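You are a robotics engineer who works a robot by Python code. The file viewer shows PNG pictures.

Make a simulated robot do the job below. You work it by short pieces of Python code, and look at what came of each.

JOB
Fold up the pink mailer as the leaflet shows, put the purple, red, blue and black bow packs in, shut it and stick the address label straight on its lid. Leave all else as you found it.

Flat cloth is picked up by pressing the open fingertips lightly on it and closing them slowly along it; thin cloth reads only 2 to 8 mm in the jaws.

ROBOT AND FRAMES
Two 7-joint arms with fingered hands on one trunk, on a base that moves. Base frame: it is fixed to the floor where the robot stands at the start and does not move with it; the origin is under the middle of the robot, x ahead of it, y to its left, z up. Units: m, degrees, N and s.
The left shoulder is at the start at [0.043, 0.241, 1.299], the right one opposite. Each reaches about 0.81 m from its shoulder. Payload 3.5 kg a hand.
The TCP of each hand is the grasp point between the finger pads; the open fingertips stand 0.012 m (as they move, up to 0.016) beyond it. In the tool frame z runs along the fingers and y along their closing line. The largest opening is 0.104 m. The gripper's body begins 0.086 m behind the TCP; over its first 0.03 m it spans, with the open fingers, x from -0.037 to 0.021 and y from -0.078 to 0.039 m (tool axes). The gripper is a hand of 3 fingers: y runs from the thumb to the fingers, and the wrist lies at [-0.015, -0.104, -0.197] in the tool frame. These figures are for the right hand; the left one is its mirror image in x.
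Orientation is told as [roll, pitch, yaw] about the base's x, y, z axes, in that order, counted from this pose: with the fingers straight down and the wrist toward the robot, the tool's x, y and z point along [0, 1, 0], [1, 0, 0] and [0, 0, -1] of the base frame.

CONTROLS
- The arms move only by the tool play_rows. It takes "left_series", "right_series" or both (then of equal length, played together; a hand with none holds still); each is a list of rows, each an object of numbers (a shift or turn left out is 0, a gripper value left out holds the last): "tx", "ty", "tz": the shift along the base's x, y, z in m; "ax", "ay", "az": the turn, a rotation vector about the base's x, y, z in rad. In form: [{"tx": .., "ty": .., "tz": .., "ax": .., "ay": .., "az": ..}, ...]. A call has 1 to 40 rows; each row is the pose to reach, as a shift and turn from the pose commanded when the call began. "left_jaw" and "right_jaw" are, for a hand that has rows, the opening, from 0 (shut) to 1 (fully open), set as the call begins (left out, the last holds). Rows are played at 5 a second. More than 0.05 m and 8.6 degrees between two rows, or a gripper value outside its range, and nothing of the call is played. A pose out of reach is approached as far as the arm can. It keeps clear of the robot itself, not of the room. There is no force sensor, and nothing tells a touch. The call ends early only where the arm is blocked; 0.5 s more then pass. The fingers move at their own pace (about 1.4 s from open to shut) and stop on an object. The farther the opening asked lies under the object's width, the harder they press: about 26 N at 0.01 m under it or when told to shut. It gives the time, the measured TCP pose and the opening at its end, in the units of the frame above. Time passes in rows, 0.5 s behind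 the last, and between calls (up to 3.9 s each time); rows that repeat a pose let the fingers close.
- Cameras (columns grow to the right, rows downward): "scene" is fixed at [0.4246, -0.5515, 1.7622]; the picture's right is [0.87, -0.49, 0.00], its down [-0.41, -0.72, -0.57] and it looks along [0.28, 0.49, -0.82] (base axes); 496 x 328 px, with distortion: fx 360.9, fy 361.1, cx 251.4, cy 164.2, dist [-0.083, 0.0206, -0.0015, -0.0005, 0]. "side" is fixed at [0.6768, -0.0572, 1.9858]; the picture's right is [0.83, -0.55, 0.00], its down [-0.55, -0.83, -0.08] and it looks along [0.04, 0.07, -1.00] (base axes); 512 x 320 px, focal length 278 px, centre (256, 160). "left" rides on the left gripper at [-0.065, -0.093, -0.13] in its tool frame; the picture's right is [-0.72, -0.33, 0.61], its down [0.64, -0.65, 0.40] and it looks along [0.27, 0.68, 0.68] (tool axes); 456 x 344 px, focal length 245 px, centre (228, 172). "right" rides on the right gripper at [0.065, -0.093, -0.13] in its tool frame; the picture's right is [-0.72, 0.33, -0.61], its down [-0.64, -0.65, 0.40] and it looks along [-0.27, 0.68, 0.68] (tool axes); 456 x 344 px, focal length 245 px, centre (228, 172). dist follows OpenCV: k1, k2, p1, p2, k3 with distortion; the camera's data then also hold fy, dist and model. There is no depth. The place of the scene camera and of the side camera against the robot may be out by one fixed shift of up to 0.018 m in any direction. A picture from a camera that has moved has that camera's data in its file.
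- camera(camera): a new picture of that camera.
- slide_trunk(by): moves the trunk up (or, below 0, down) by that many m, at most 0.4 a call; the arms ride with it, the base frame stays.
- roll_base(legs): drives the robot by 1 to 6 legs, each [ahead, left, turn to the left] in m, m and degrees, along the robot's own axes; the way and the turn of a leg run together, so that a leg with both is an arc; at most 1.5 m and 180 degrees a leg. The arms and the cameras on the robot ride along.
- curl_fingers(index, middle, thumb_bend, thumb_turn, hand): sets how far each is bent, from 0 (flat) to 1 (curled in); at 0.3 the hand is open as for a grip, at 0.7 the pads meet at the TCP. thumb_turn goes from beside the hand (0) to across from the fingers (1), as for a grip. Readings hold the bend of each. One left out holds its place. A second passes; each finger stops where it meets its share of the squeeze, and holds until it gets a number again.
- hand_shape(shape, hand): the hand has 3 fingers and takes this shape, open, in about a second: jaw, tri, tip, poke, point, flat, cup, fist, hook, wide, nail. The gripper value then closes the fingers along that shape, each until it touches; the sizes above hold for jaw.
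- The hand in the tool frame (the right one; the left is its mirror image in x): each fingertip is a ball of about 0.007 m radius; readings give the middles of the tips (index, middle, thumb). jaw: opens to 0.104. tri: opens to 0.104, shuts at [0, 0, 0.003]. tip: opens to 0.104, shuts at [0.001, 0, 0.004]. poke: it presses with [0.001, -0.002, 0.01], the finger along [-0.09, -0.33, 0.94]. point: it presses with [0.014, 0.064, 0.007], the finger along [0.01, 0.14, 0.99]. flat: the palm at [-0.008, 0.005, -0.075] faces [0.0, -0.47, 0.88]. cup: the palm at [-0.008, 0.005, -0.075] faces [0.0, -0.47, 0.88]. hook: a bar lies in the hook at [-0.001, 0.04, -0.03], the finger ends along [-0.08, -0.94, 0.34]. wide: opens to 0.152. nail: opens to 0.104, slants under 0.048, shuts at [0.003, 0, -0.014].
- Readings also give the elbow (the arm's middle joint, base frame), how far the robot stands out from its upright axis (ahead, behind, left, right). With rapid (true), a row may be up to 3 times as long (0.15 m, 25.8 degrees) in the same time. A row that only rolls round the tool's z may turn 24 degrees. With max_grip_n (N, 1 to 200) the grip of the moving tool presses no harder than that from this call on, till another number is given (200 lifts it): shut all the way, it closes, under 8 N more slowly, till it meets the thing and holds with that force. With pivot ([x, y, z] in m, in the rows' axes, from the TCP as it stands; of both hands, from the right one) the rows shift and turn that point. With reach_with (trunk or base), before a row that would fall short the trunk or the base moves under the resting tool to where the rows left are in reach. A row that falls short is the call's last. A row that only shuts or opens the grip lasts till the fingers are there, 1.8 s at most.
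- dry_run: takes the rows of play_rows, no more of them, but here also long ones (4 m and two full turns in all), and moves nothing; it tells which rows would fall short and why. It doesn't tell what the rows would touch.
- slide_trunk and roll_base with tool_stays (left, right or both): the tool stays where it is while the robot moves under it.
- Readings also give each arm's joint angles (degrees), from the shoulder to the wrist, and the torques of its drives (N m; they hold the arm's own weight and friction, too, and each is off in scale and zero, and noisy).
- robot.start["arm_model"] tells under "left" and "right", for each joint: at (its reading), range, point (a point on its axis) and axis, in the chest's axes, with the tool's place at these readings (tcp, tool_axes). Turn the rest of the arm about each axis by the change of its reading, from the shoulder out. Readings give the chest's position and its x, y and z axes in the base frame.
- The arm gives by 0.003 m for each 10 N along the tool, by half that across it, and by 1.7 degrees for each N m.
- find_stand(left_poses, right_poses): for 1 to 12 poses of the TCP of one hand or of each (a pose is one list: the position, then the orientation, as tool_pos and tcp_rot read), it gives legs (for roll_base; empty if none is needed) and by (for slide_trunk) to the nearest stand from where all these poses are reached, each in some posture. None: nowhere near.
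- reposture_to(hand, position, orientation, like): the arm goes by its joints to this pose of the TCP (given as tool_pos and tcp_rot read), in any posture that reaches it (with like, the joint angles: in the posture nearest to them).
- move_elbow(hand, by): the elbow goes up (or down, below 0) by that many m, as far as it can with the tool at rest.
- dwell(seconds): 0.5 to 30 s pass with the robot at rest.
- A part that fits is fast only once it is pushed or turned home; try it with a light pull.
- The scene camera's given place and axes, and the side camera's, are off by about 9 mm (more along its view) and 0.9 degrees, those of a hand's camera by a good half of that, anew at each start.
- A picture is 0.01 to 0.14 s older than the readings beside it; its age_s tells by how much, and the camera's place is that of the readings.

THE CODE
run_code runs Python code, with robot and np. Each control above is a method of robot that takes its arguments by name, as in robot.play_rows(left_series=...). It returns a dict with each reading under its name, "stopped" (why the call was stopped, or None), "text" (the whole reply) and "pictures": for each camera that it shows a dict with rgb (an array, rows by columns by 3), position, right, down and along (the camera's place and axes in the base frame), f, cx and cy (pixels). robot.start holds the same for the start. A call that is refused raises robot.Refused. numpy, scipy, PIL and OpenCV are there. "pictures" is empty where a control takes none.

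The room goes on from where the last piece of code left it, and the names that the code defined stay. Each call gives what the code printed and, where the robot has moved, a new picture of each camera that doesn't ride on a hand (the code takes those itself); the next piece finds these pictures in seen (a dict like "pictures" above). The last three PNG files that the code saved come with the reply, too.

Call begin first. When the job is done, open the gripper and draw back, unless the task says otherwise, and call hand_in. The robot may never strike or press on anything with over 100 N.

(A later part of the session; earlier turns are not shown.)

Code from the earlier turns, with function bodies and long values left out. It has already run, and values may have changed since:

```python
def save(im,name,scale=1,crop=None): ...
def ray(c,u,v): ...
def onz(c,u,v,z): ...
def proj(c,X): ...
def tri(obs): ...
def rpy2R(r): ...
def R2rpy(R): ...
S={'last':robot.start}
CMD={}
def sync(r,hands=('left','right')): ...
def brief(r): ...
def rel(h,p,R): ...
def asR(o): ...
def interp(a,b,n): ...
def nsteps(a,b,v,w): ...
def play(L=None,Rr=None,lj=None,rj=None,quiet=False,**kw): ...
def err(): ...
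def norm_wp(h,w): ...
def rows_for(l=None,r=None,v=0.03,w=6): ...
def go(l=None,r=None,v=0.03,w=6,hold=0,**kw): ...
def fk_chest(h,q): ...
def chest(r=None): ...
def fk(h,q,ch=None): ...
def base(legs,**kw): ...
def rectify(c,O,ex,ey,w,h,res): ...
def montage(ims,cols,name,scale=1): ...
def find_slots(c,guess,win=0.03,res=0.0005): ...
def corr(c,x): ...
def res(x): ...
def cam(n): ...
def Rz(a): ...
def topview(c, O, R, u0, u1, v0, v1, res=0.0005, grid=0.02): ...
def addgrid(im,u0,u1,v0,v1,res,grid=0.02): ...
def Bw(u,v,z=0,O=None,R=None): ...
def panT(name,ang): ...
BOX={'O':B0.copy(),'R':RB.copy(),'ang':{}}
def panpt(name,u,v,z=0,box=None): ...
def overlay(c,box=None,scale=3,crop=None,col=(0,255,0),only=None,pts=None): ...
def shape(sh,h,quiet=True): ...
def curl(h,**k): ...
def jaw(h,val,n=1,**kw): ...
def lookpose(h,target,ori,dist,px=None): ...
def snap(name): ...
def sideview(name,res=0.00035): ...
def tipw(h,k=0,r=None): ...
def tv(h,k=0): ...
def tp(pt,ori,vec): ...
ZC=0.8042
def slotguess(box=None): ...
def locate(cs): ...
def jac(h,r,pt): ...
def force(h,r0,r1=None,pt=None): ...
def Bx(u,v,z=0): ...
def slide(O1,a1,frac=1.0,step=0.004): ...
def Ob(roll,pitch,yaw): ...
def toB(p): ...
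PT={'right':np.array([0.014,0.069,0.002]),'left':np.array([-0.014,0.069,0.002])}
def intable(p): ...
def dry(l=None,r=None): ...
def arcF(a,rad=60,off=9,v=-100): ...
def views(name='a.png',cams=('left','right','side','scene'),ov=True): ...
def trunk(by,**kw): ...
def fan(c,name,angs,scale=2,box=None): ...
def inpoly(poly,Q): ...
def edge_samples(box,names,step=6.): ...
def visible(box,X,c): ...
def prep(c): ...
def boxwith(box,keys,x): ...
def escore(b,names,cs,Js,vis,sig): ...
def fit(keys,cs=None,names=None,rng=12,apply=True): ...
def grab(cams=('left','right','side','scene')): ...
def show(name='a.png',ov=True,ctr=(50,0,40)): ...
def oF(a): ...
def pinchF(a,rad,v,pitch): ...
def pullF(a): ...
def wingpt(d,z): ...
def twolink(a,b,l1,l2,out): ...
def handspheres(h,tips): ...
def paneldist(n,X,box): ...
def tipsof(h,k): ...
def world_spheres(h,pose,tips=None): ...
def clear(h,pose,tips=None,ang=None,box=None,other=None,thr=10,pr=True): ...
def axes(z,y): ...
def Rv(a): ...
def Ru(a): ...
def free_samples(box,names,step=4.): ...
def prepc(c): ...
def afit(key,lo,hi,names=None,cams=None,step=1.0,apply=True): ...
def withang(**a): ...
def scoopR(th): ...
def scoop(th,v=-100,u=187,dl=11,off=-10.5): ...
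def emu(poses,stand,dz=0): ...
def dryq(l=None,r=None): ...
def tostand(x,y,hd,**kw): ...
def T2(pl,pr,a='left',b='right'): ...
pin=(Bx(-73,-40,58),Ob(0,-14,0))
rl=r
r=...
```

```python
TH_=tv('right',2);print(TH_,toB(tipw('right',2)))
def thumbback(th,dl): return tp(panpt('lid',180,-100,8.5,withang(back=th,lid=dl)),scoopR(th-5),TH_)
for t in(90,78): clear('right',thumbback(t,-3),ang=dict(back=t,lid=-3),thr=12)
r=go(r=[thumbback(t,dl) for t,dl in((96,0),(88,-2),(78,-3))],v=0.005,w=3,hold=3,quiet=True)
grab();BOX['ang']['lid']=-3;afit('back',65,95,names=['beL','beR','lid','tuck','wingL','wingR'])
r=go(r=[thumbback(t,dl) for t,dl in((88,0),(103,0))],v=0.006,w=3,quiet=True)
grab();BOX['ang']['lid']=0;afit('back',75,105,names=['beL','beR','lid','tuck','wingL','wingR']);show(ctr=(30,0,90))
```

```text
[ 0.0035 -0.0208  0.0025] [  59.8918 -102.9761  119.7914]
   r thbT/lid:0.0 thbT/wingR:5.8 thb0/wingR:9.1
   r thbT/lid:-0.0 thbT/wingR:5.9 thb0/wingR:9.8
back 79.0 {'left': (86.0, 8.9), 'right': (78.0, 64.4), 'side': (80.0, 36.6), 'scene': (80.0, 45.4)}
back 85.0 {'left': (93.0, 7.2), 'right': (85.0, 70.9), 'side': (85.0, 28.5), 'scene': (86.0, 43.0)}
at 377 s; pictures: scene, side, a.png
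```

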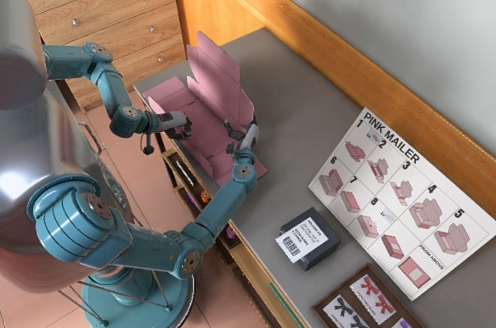

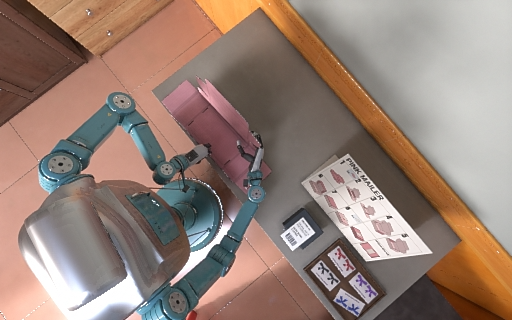

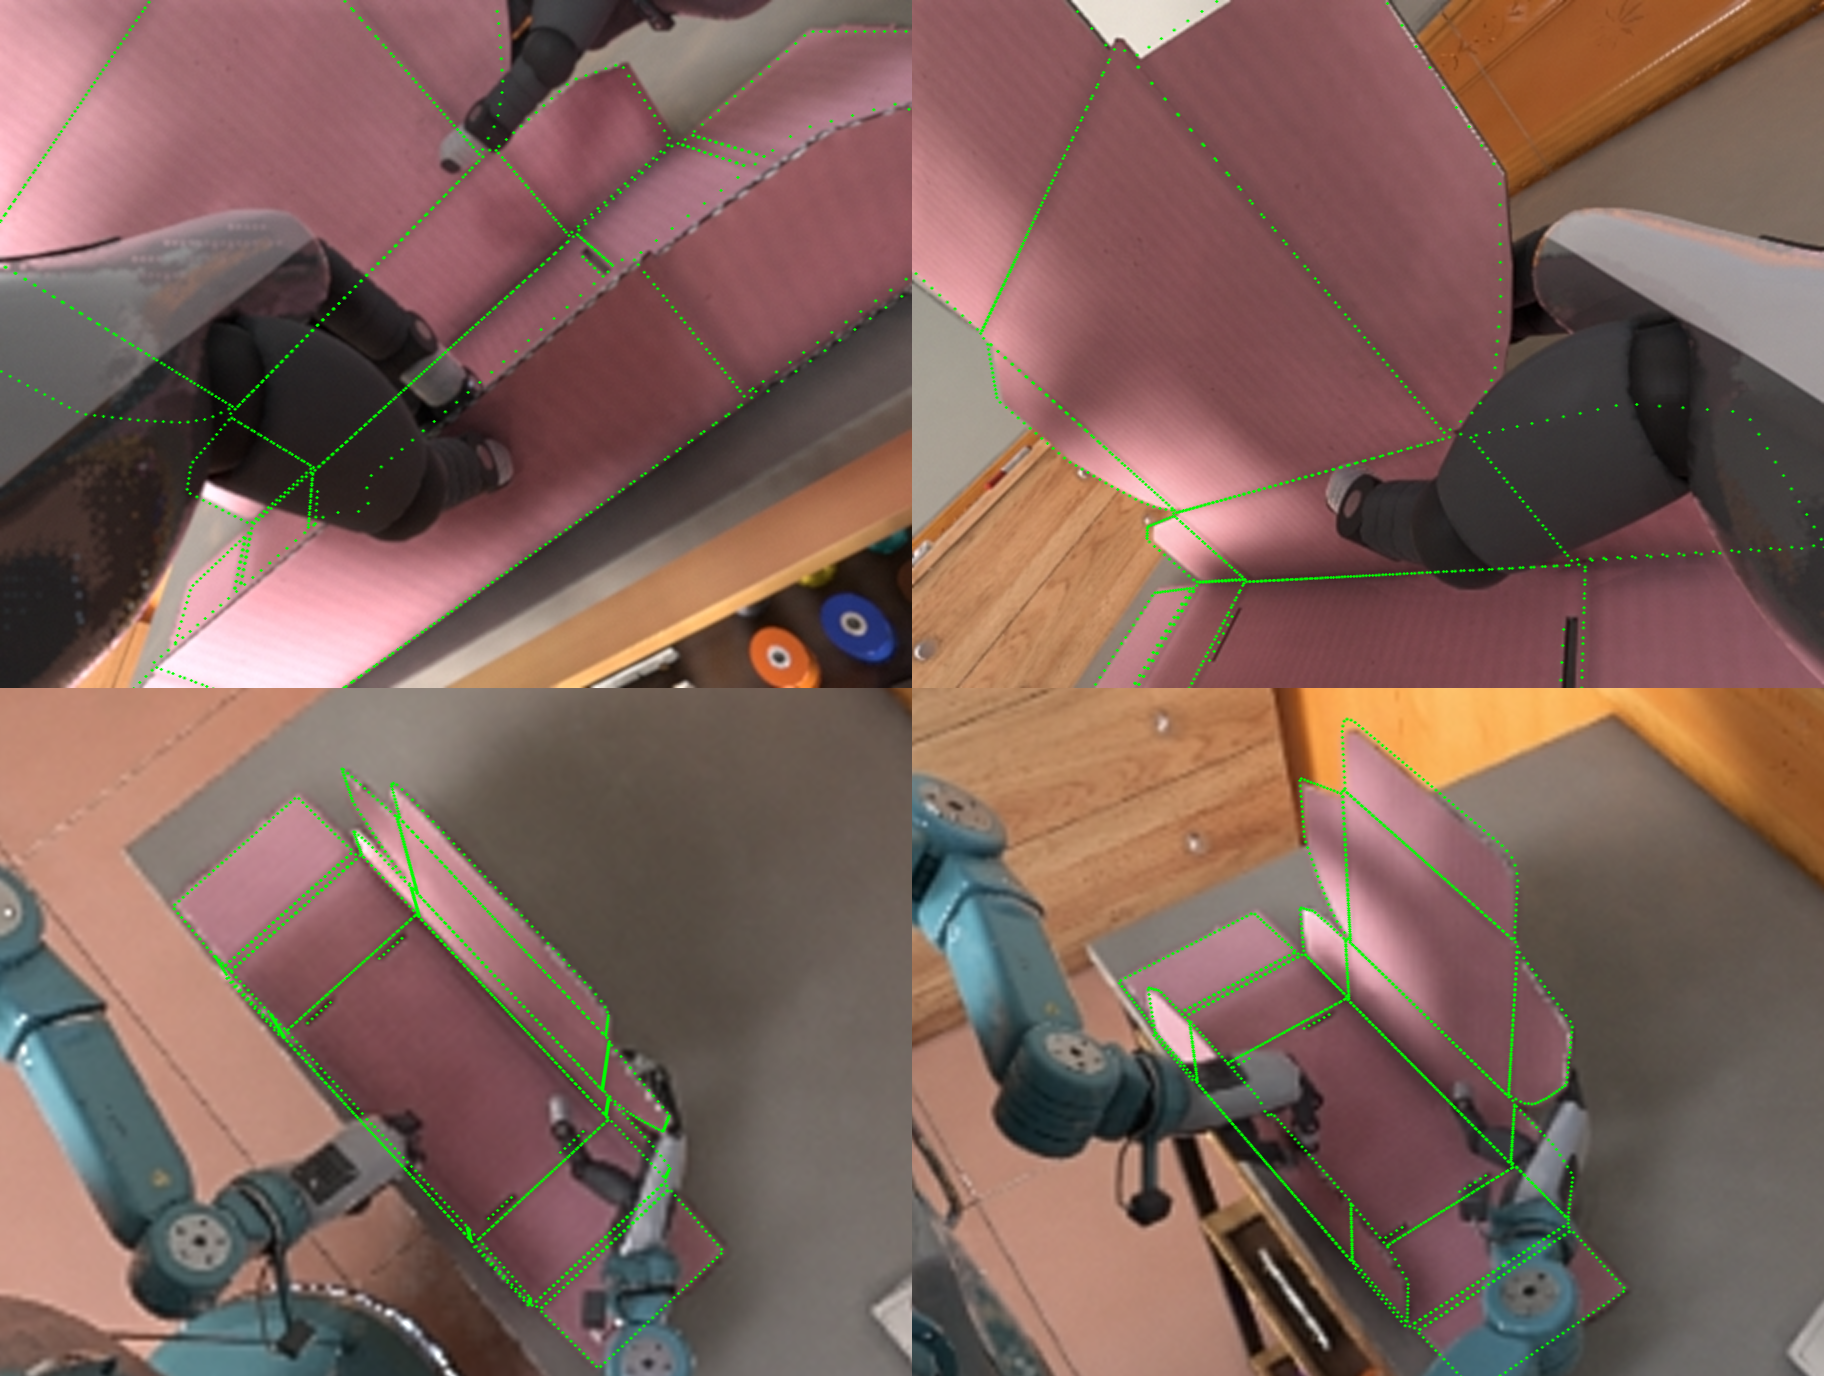

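```python
r=go(r=[scoop(t,v=-104,dl=dl,u=185) for t,dl in((84,0),(95,1))],v=0.004,w=3,hold=2,quiet=True)
grab();afit('back',80,105,names=['beL','beR','lid','tuck','wingL','wingR'])
r=go(r=[scoop(t,v=-104,dl=dl,u=185) for t,dl in((82,0),)],v=0.005,w=3,quiet=True)
r=go(r=scoop(82,v=-215,dl=0,u=185),v=0.015,quiet=True)
grab();afit('back',80,105,names=['beL','beR','lid','tuck','wingL','wingR']);show(ctr=(30,0,90))
```

```text
back 98.0 {'left': (102.0, 26.5), 'right': (98.0, 68.7), 'side': (95.0, 40.6), 'scene': (99.0, 34.2)}
back 99.0 {'left': (104.0, 36.1), 'right': (99.0, 30.6), 'side': (95.0, 41.4), 'scene': (99.0, 37.3)}
at 383 s; pictures: scene, side, a.png
```

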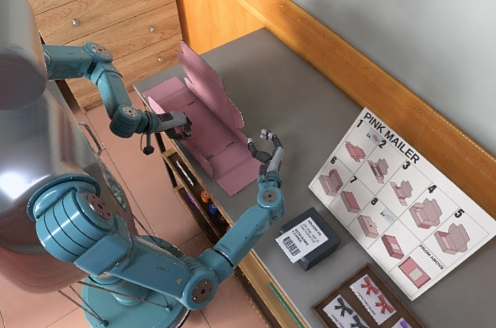

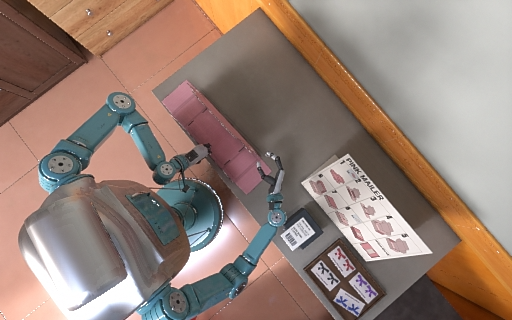

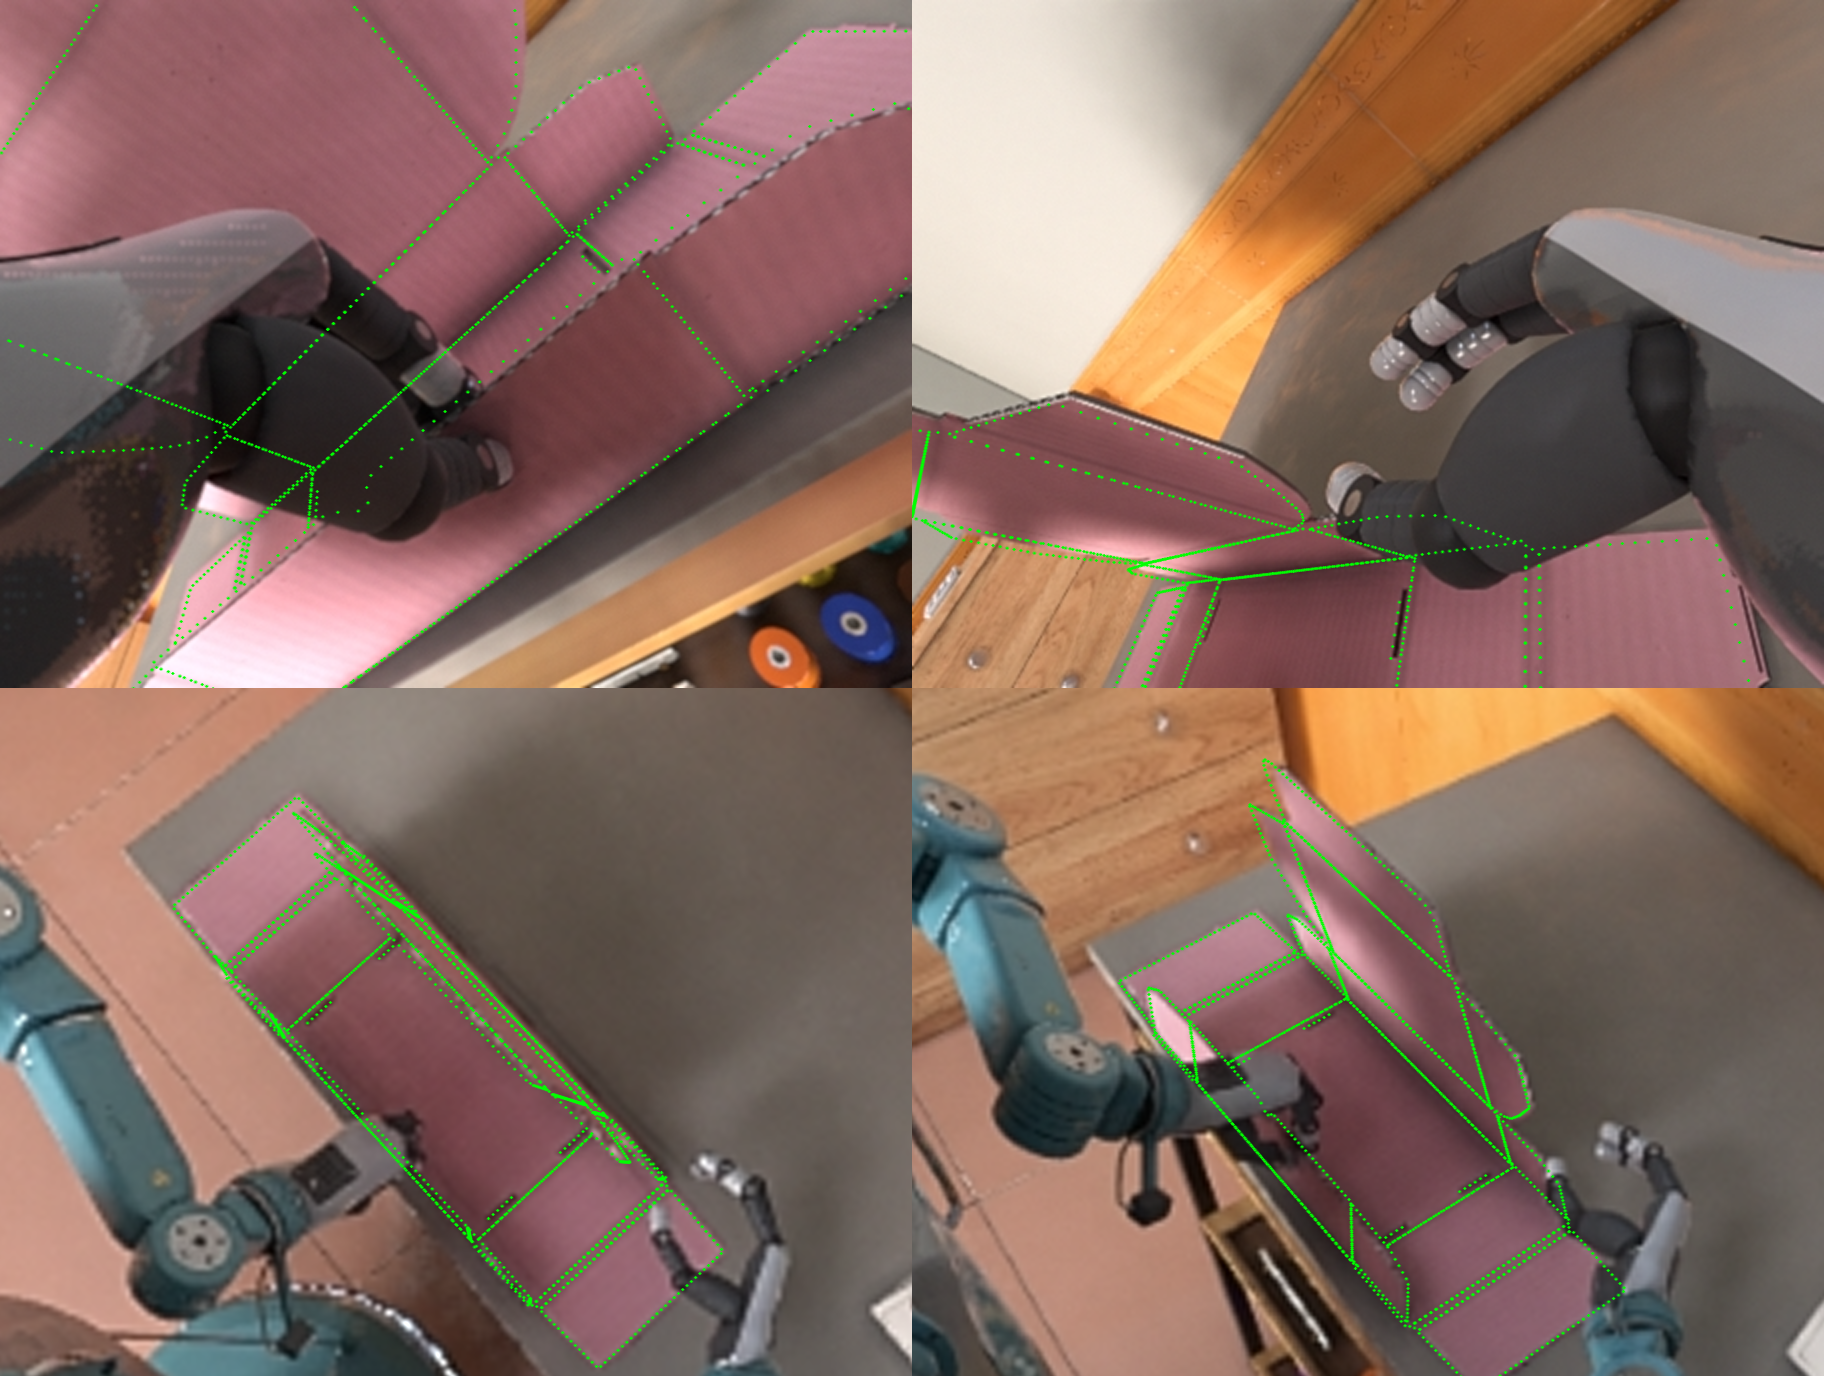

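```python
TH_=tv('right',2)
r=go(r=[tp(panpt('lid',180,-215,12,withang(back=103,lid=0)),scoopR(95),TH_),thumbback(104,0)],v=0.012,quiet=True)
r=go(r=[thumbback(96,0),thumbback(88,-0.5)],v=0.004,w=3,hold=2,quiet=True)
r=go(r=[thumbback(102,0),tp(panpt('lid',180,-230,10,withang(back=102,lid=0)),scoopR(95),TH_)],v=0.012,quiet=True)
r=go(l=(Bx(-73,-40,58)+[0.002,0,0],None),quiet=True)
jaw('left',0.45,n=3)
r=go(l=(Bx(-88,-40,115),None),v=0.012,quiet=True)
r=go(l=(Bx(-60,40,135),Ob(0,0,-30)),r=(Bx(20,-260,130),Ob(0,-15,70)),lj=0.8,quiet=True)
grab();fit(['u','yaw','v'],names=['base','sideL','sideR','inL','inR'],rng=6);afit('back',80,105,names=['beL','beR','lid','tuck','wingL','wingR']);afit('front',80,110,names=['front','feL','feR']);show(ctr=(30,0,90))
```

```text
left jaw 0.45 [0.52, 0.52, 0.53, 1.0] [[-0.0056, 0.03, 0.0041], [0.011, 0.0297, 0.0039], [0.0003, -0.0307, 0.0033]] 0.0461 None
fit [0.6564 0.2296 0.8042] 14.7 {'front': 97.0, 'back': 99.0, 'lid': 0.0, 'wingR': 0.0}
back 93.0 {'left': (92.0, 30.5), 'right': (93.0, 39.1), 'side': (92.0, 12.6), 'scene': (93.0, 34.7)}
front 82.0 {'left': (81.0, 54.9), 'right': (88.0, 24.8), 'side': (82.0, 8.2), 'scene': (80.0, 3.8)}
at 399 s; pictures: scene, side, a.png
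```

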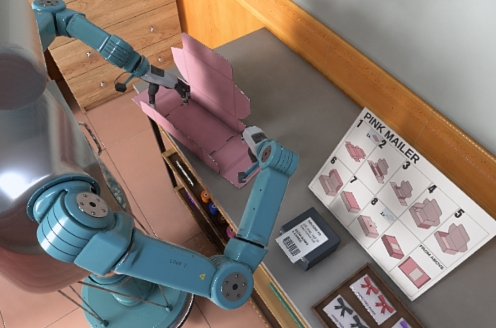

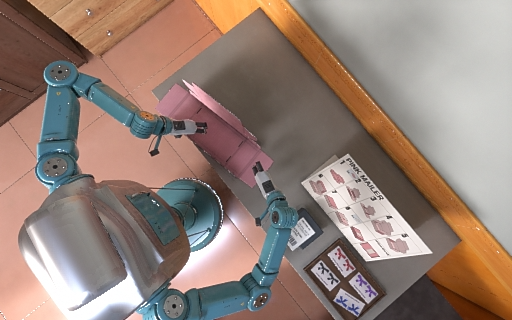

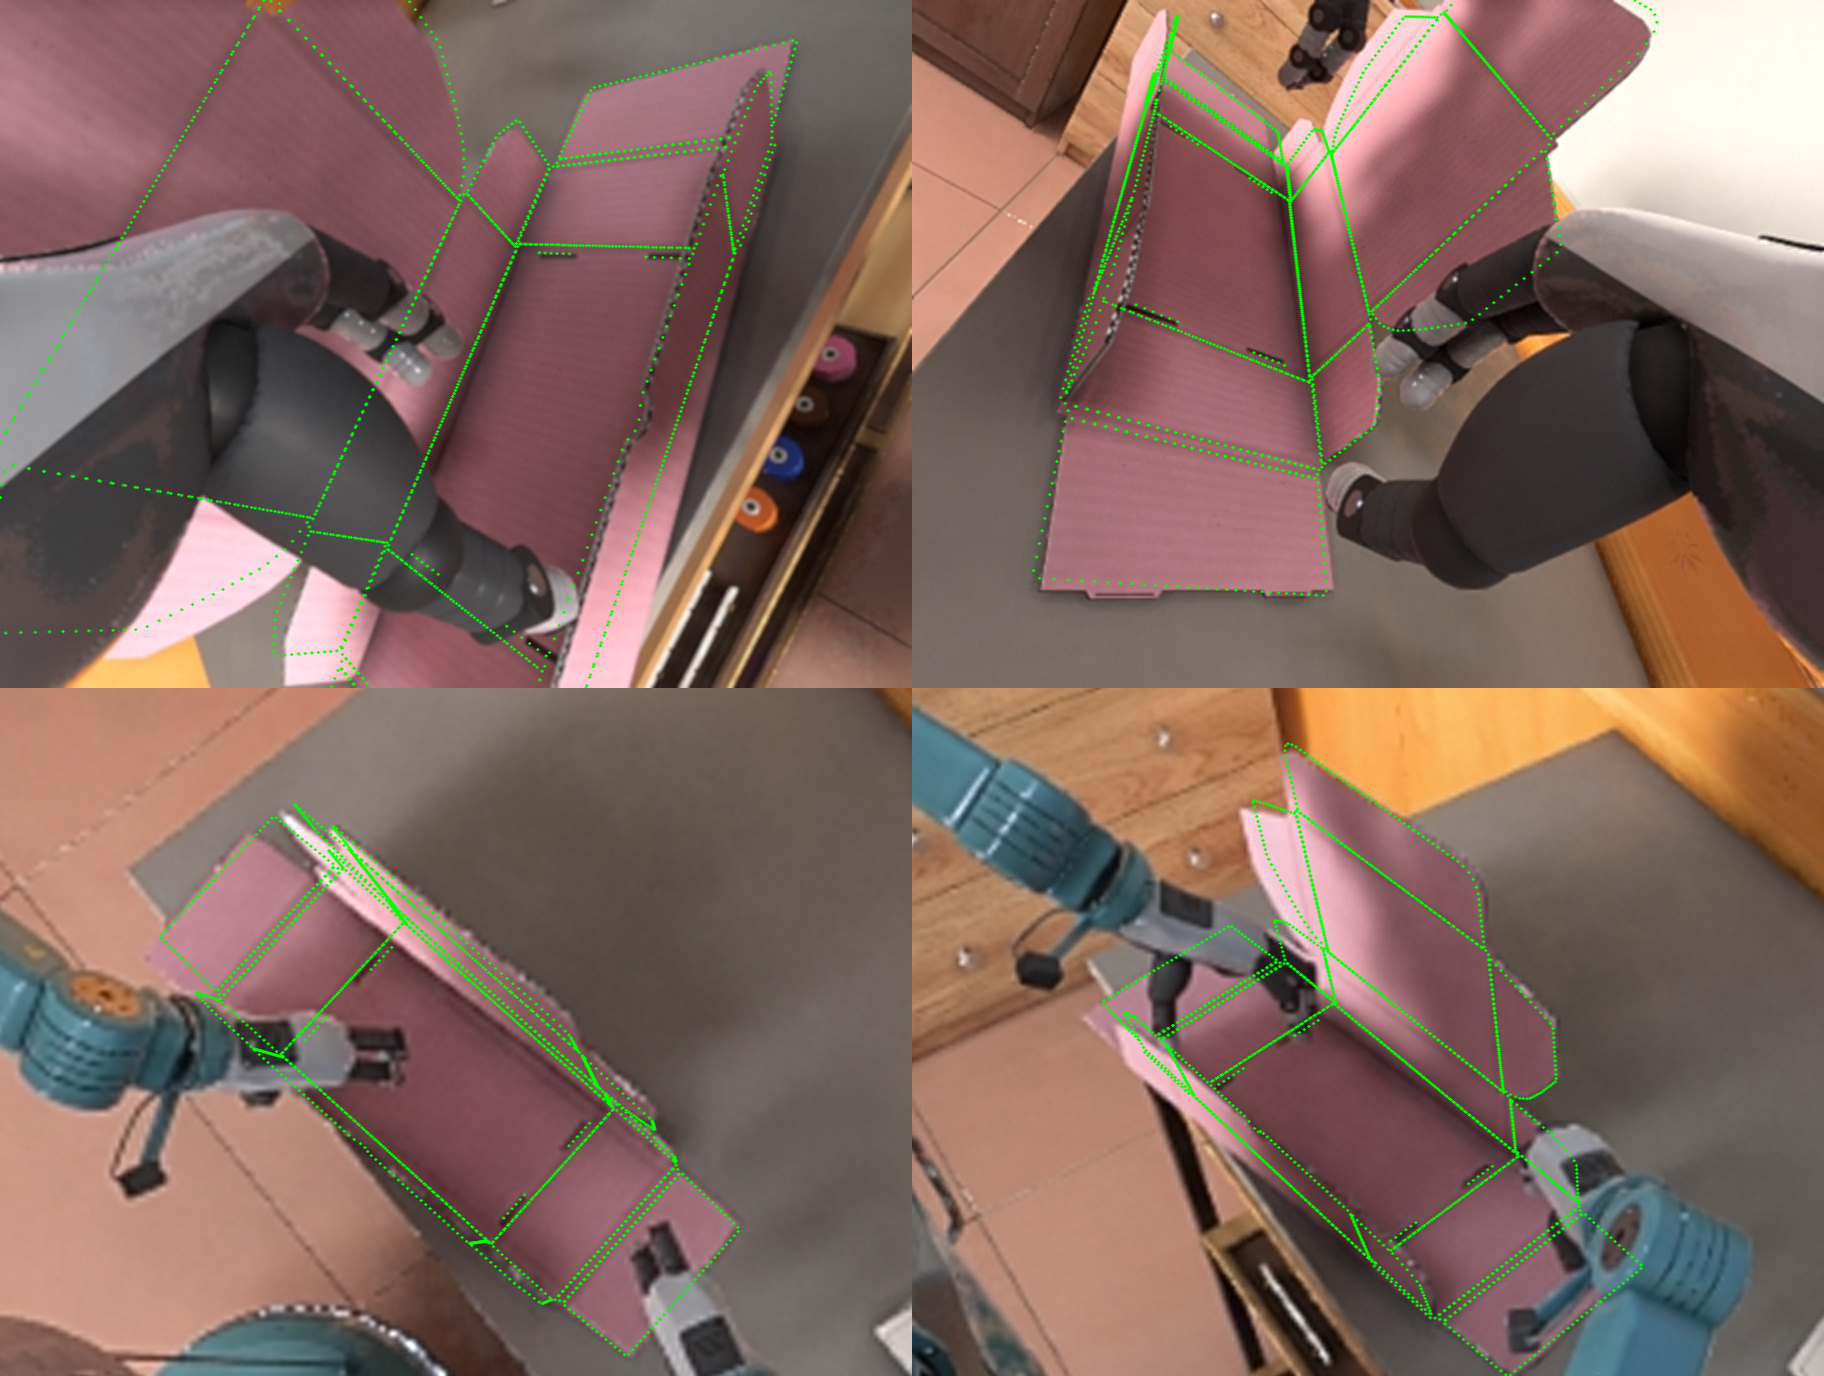

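```python
FLAT=['base','sideL','sideR','inL','inR']
BOX['R']=Rz(np.radians(18));BOX['O']=np.array([0.652,0.226,ZC]);BOX['ang']={'front':92,'back':90}
fit(['yaw','u','v'],names=FLAT,rng=10);fit(['yaw','u','v'],names=FLAT,rng=4)
afit('back',75,105,names=['beL','beR','lid','tuck','wingL','wingR']);afit('front',75,110,names=['front','feL','feR']);show(ctr=(30,0,90))
def pathcheck(L,Rr,thr=4,lt=None,rt=None,ignore=()):
    worst=[]
    n=len(L or Rr)
    for i in range(n):
        pl=L[i] if L else CMD['left'];pr_=Rr[i] if Rr else CMD['right']
        for h,p,q,t,t2,mv in(('left',pl,pr_,lt,rt,L),('right',pr_,pl,rt,lt,Rr)):
            if mv: worst+=[(d,h[0],a,b,i) for d,a,b in clear(h,p,t,other=(q,t2),thr=thr,pr=False) if b not in ignore]
    worst.sort();return worst
def sgo(l=None,r=None,v=0.03,w=6,thr=4,lt=None,rt=None,ignore=(),**kw):
    L,Rr=rows_for(l,r,0.008,3);bad=pathcheck(L,Rr,thr,lt,rt,ignore)
    if bad: print('NOT MOVED; too close:',bad[:5],'of',len(L or Rr));raise RuntimeError('clearance')
    t=dryq(l=norm_wp('left',l),r=norm_wp('right',r))
    if t!='OK': print('NOT MOVED;',t);raise RuntimeError('reach')
    kw.setdefault('quiet',True);return go(l=l,r=r,v=v,w=w,**kw)
print([round(intable(Bx(-79,v))) for v in(-124,124)],round(intable(Bx(0,0))))
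```

```text
fit [0.6462 0.2253 0.8042] 17.7 {'front': 92.0, 'back': 90.0}
fit [0.646  0.2252 0.8042] 17.8 {'front': 92.0, 'back': 90.0}
back 91.0 {'left': (92.0, 41.8), 'right': (91.0, 44.7), 'side': (97.0, 16.2), 'scene': (91.0, 40.2)}
front 92.0 {'left': (91.0, 82.0), 'right': (92.0, 37.9), 'side': (92.0, 10.3), 'scene': (75.0, 9.9)}
[36, -15] 88
at 399 s; pictures: a.png
```

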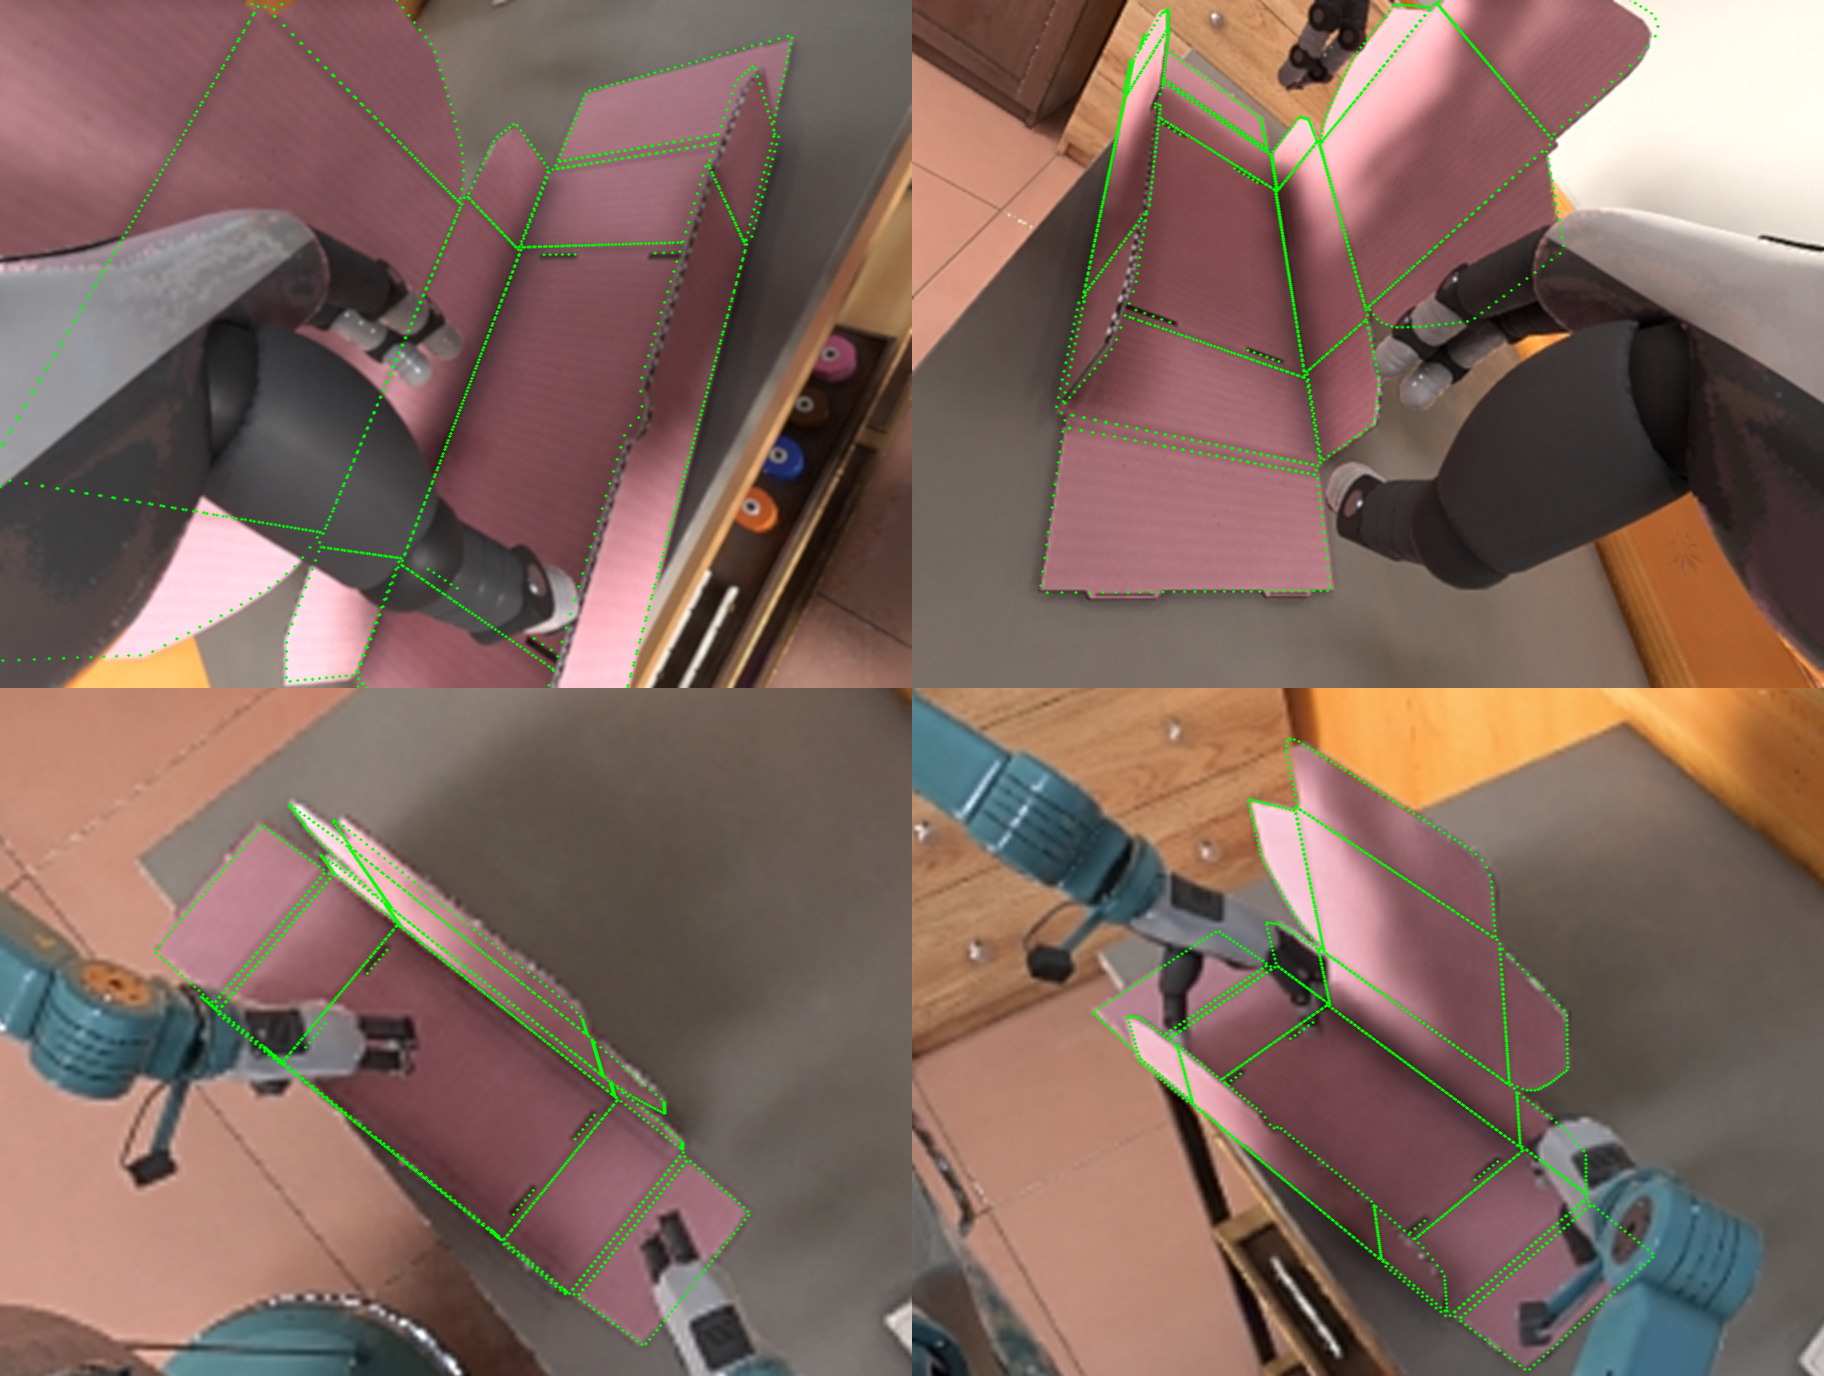

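```python
BOX['ang']={'front':92,'back':91}
sgo(l=(Bx(-50,120,150),Ob(0,0,-50)),r=(Bx(0,-270,130),Ob(0,-15,70)))
r=tostand(0.225,0.09,17.5,tool_stays='both')
shape('point','right');r=robot.dwell(seconds=1.5);S['last']=r;print(r['right_fingertips'])
def earpose(h,name,a,rad=58,z=36,off=-10.5,pitch=-15,yaw=None,vec=None):
    sg=1 if name[-1]=='L' else -1;su=-1 if name[0]=='f' else 1
    yaw=(78 if su<0 else 92) if yaw is None else yaw
    pt=panpt(name,su*(79+z),sg*(120+rad),off,withang(**{name:a}))
    return tp(pt,Ob(0,pitch,-sg*yaw),PT[h] if vec is None else vec)
holdL=(Bx(0,15,16),Ob(12,0,-80))
clear('left',holdL,0.8,ang=dict(feR=128,beR=128),thr=25)
for nm,base_ang in(('feR',{}),('beR',{'feR':92})):
    for a in(-8,0,30,60,90,110,128):
        print(nm,a,end='');clear('right',earpose('right',nm,a),ang={**base_ang,nm:max(a,0)},other=(holdL,0.8),thr=14)
    print(dryq(r=[earpose('right',nm,a) for a in(-8,30,60,90,128)],l=[(holdL[0]+[0,0,0.1],holdL[1]),holdL]))
```

```text
t=403.1 stopped=None
 left: [0.5624 0.3233 0.953 ] [0.0, 0.3, -32.4] gap 0.0835 q [75.8, 57.1, -79.9, 134.8, 58.2, -60.1, 31.4]
 right: [ 0.7294 -0.0307  0.9318] [-0.2, -15.1, 87.9] gap 0.04 q [24.3, 57.0, -15.8, 104.9, 100.5, -67.4, -53.7]
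[0.2286, 0.087, 17.2] [0.2706, 0.1012, 1.2116]
right point [0.27, 0.97, 0.99, 0.6] [[0.0144, 0.0657, -0.0022], [-0.0104, -0.008, -0.0535], [0.019, 0.0337, -0.0285]] 0.0 None
[[0.0134, 0.0628, -0.001], [-0.0104, -0.0069, -0.0561], [0.0182, 0.031, -0.0272]]
   l idxT/base:4.4 thbT/base:5.3 midT/base:7.2 idxT/TABLE:7.4 thbT/TABLE:8.3 midT/TABLE:10.2 idx2/base:14.1 idx2/TABLE:17.1 mid2/base:19.0
feR -8   r idxT/feR:9.5 idx2/feR:10.2
feR 0   r idxT/feR:1.6 idx2/feR:2.3 idx1/feR:10.5
feR 30   r idxT/feR:4.8 idx2/feR:8.1
feR 60   r idxT/feR:7.0 idx2/feR:11.9
feR 90   r idxT/feR:7.4 idx2/feR:12.6
feR 110   r idxT/feR:6.7 idx2/feR:11.2
feR 128   r idxT/feR:5.5 idx2/feR:8.8
OK
beR -8   r idxT/beR:9.5 idx2/beR:10.0
beR 0   r idxT/beR:1.6 idx2/beR:2.1 idx1/beR:8.9
beR 30   r idxT/beR:4.8 idx2/beR:7.9
beR 60   r idxT/beR:7.0 idx2/beR:11.8
beR 90   r idxT/beR:7.4 idx2/beR:12.6
beR 110   r idxT/beR:6.7 idx2/beR:11.3
beR 128   r idxT/beR:5.5 idx2/beR:9.0 palm/wingR:11.9
OK
at 406 s; pictures: scene, side
```

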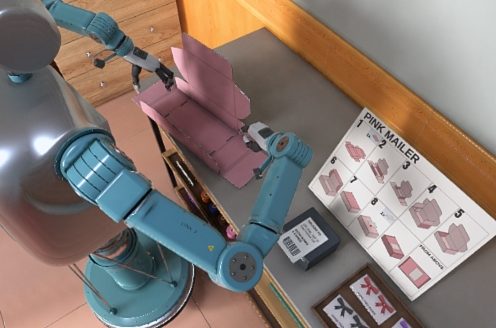

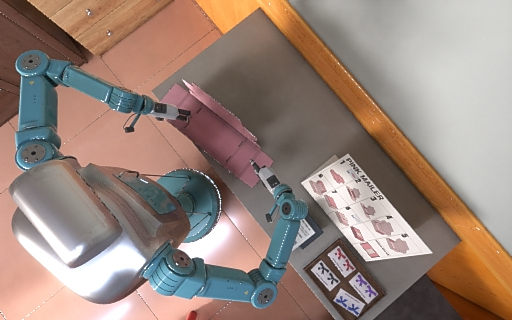

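```python
a_,b_,c_=np.array([0.845,-0.1525,0.806]),np.array([0.9951,-0.1385,1.0645]),np.array([0.8862,-0.5691,0.806])
OBST={'LEAF':np.array([a_+(b_-a_)*s_+(c_-a_)*t_ for s_ in np.linspace(0,1,31) for t_ in np.linspace(0,1,43)]+[a_+(b_-a_)*s_*0.75+(np.array([1.037,-0.135,0.803])-a_)*(1-s_)*t_ for s_ in np.linspace(0,1,20) for t_ in np.linspace(0,1,20)]),
 'DISP':np.array([np.array([0.725,-0.305,0])+Rz(0.1)@np.array([x,y,z]) for x in np.linspace(-.075,.07,15) for y in np.linspace(-.065,.065,14) for z in(0.81,0.83,0.85,0.87,0.885)])}
from scipy.spatial import cKDTree
OT={k:cKDTree(v) for k,v in OBST.items()}
_clear0=clear
def clear(h,pose,tips=None,ang=None,box=None,other=None,thr=10,pr=True):
    out=_clear0(h,pose,tips,ang,box,other,thr,False);X,Rd,N=world_spheres(h,pose,tips)
    for k,t in OT.items():
        d=(t.query(X)[0]-Rd)*1000-8
        for part in np.unique(N[d<thr]): out.append((round(float(d[N==part].min()),1),str(part),k))
    out.sort()
    if pr: print('  ',h[0],' '.join(f'{p}/{n}:{d}' for d,p,n in out[:9]))
    return out
def ptv(h): return tv(h,0)+np.array([0,0.003,0.003])
PT['right']=ptv('right')
sgo(l=[(Bx(-10,30,120),Ob(12,0,-80)),(Bx(0,15,20),None)],r=[(Bx(-60,-290,110),Ob(0,-15,78)),tp(Bx(-110,-215,40),Ob(0,-15,78),PT['right']),earpose('right','feR',-10)],hold=1);rl=S['last']
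r=go(l=(Bx(0,15,5),None),v=0.005,quiet=True);print(force('left',rl,pt=CMD['left'][0]))
r=go(r=[earpose('right','feR',a) for a in(0,15,30,45,60,75,90,105,118,128)],v=0.006,quiet=True);print(force('right',rl),r['right_fingertips'][0]);err()
grab();afit('feR',95,140);afit('front',80,105);show('b.png')
robot.dwell(seconds=2)
r=go(r=[earpose('right','feR',a) for a in(115,100,85,70,55)],v=0.006,quiet=True)
grab();afit('feR',55,125);afit('front',80,105);show()
```

```text
[-2.   1.2  8.9]
[ -0.9 -17.    6.2] [0.0091, 0.0615, 0.0009]
 err left [2.1 1.4 6.1] [-1.  -0.5  0.4] err right [ 1.1 -4.2  3.2] [1.  0.  0.3]
feR 128.0 {'left': (140.0, 2.5), 'right': (128.0, 5.6), 'side': (110.0, 0.7), 'scene': (104.0, 1.3)}
front 94.0 {'left': (94.0, 1.7), 'right': (105.0, 0.8), 'side': (105.0, 5.7), 'scene': (83.0, 2.0)}
feR 55.0 {'left': (55.0, 6.6), 'right': (113.0, 6.1), 'side': (55.0, 3.0), 'scene': (76.0, 1.7)}
front 100.0 {'left': (100.0, 2.9), 'right': (105.0, 1.0), 'side': (105.0, 5.7), 'scene': (85.0, 1.2)}
at 422 s; pictures: scene, side, b.png, a.png
```

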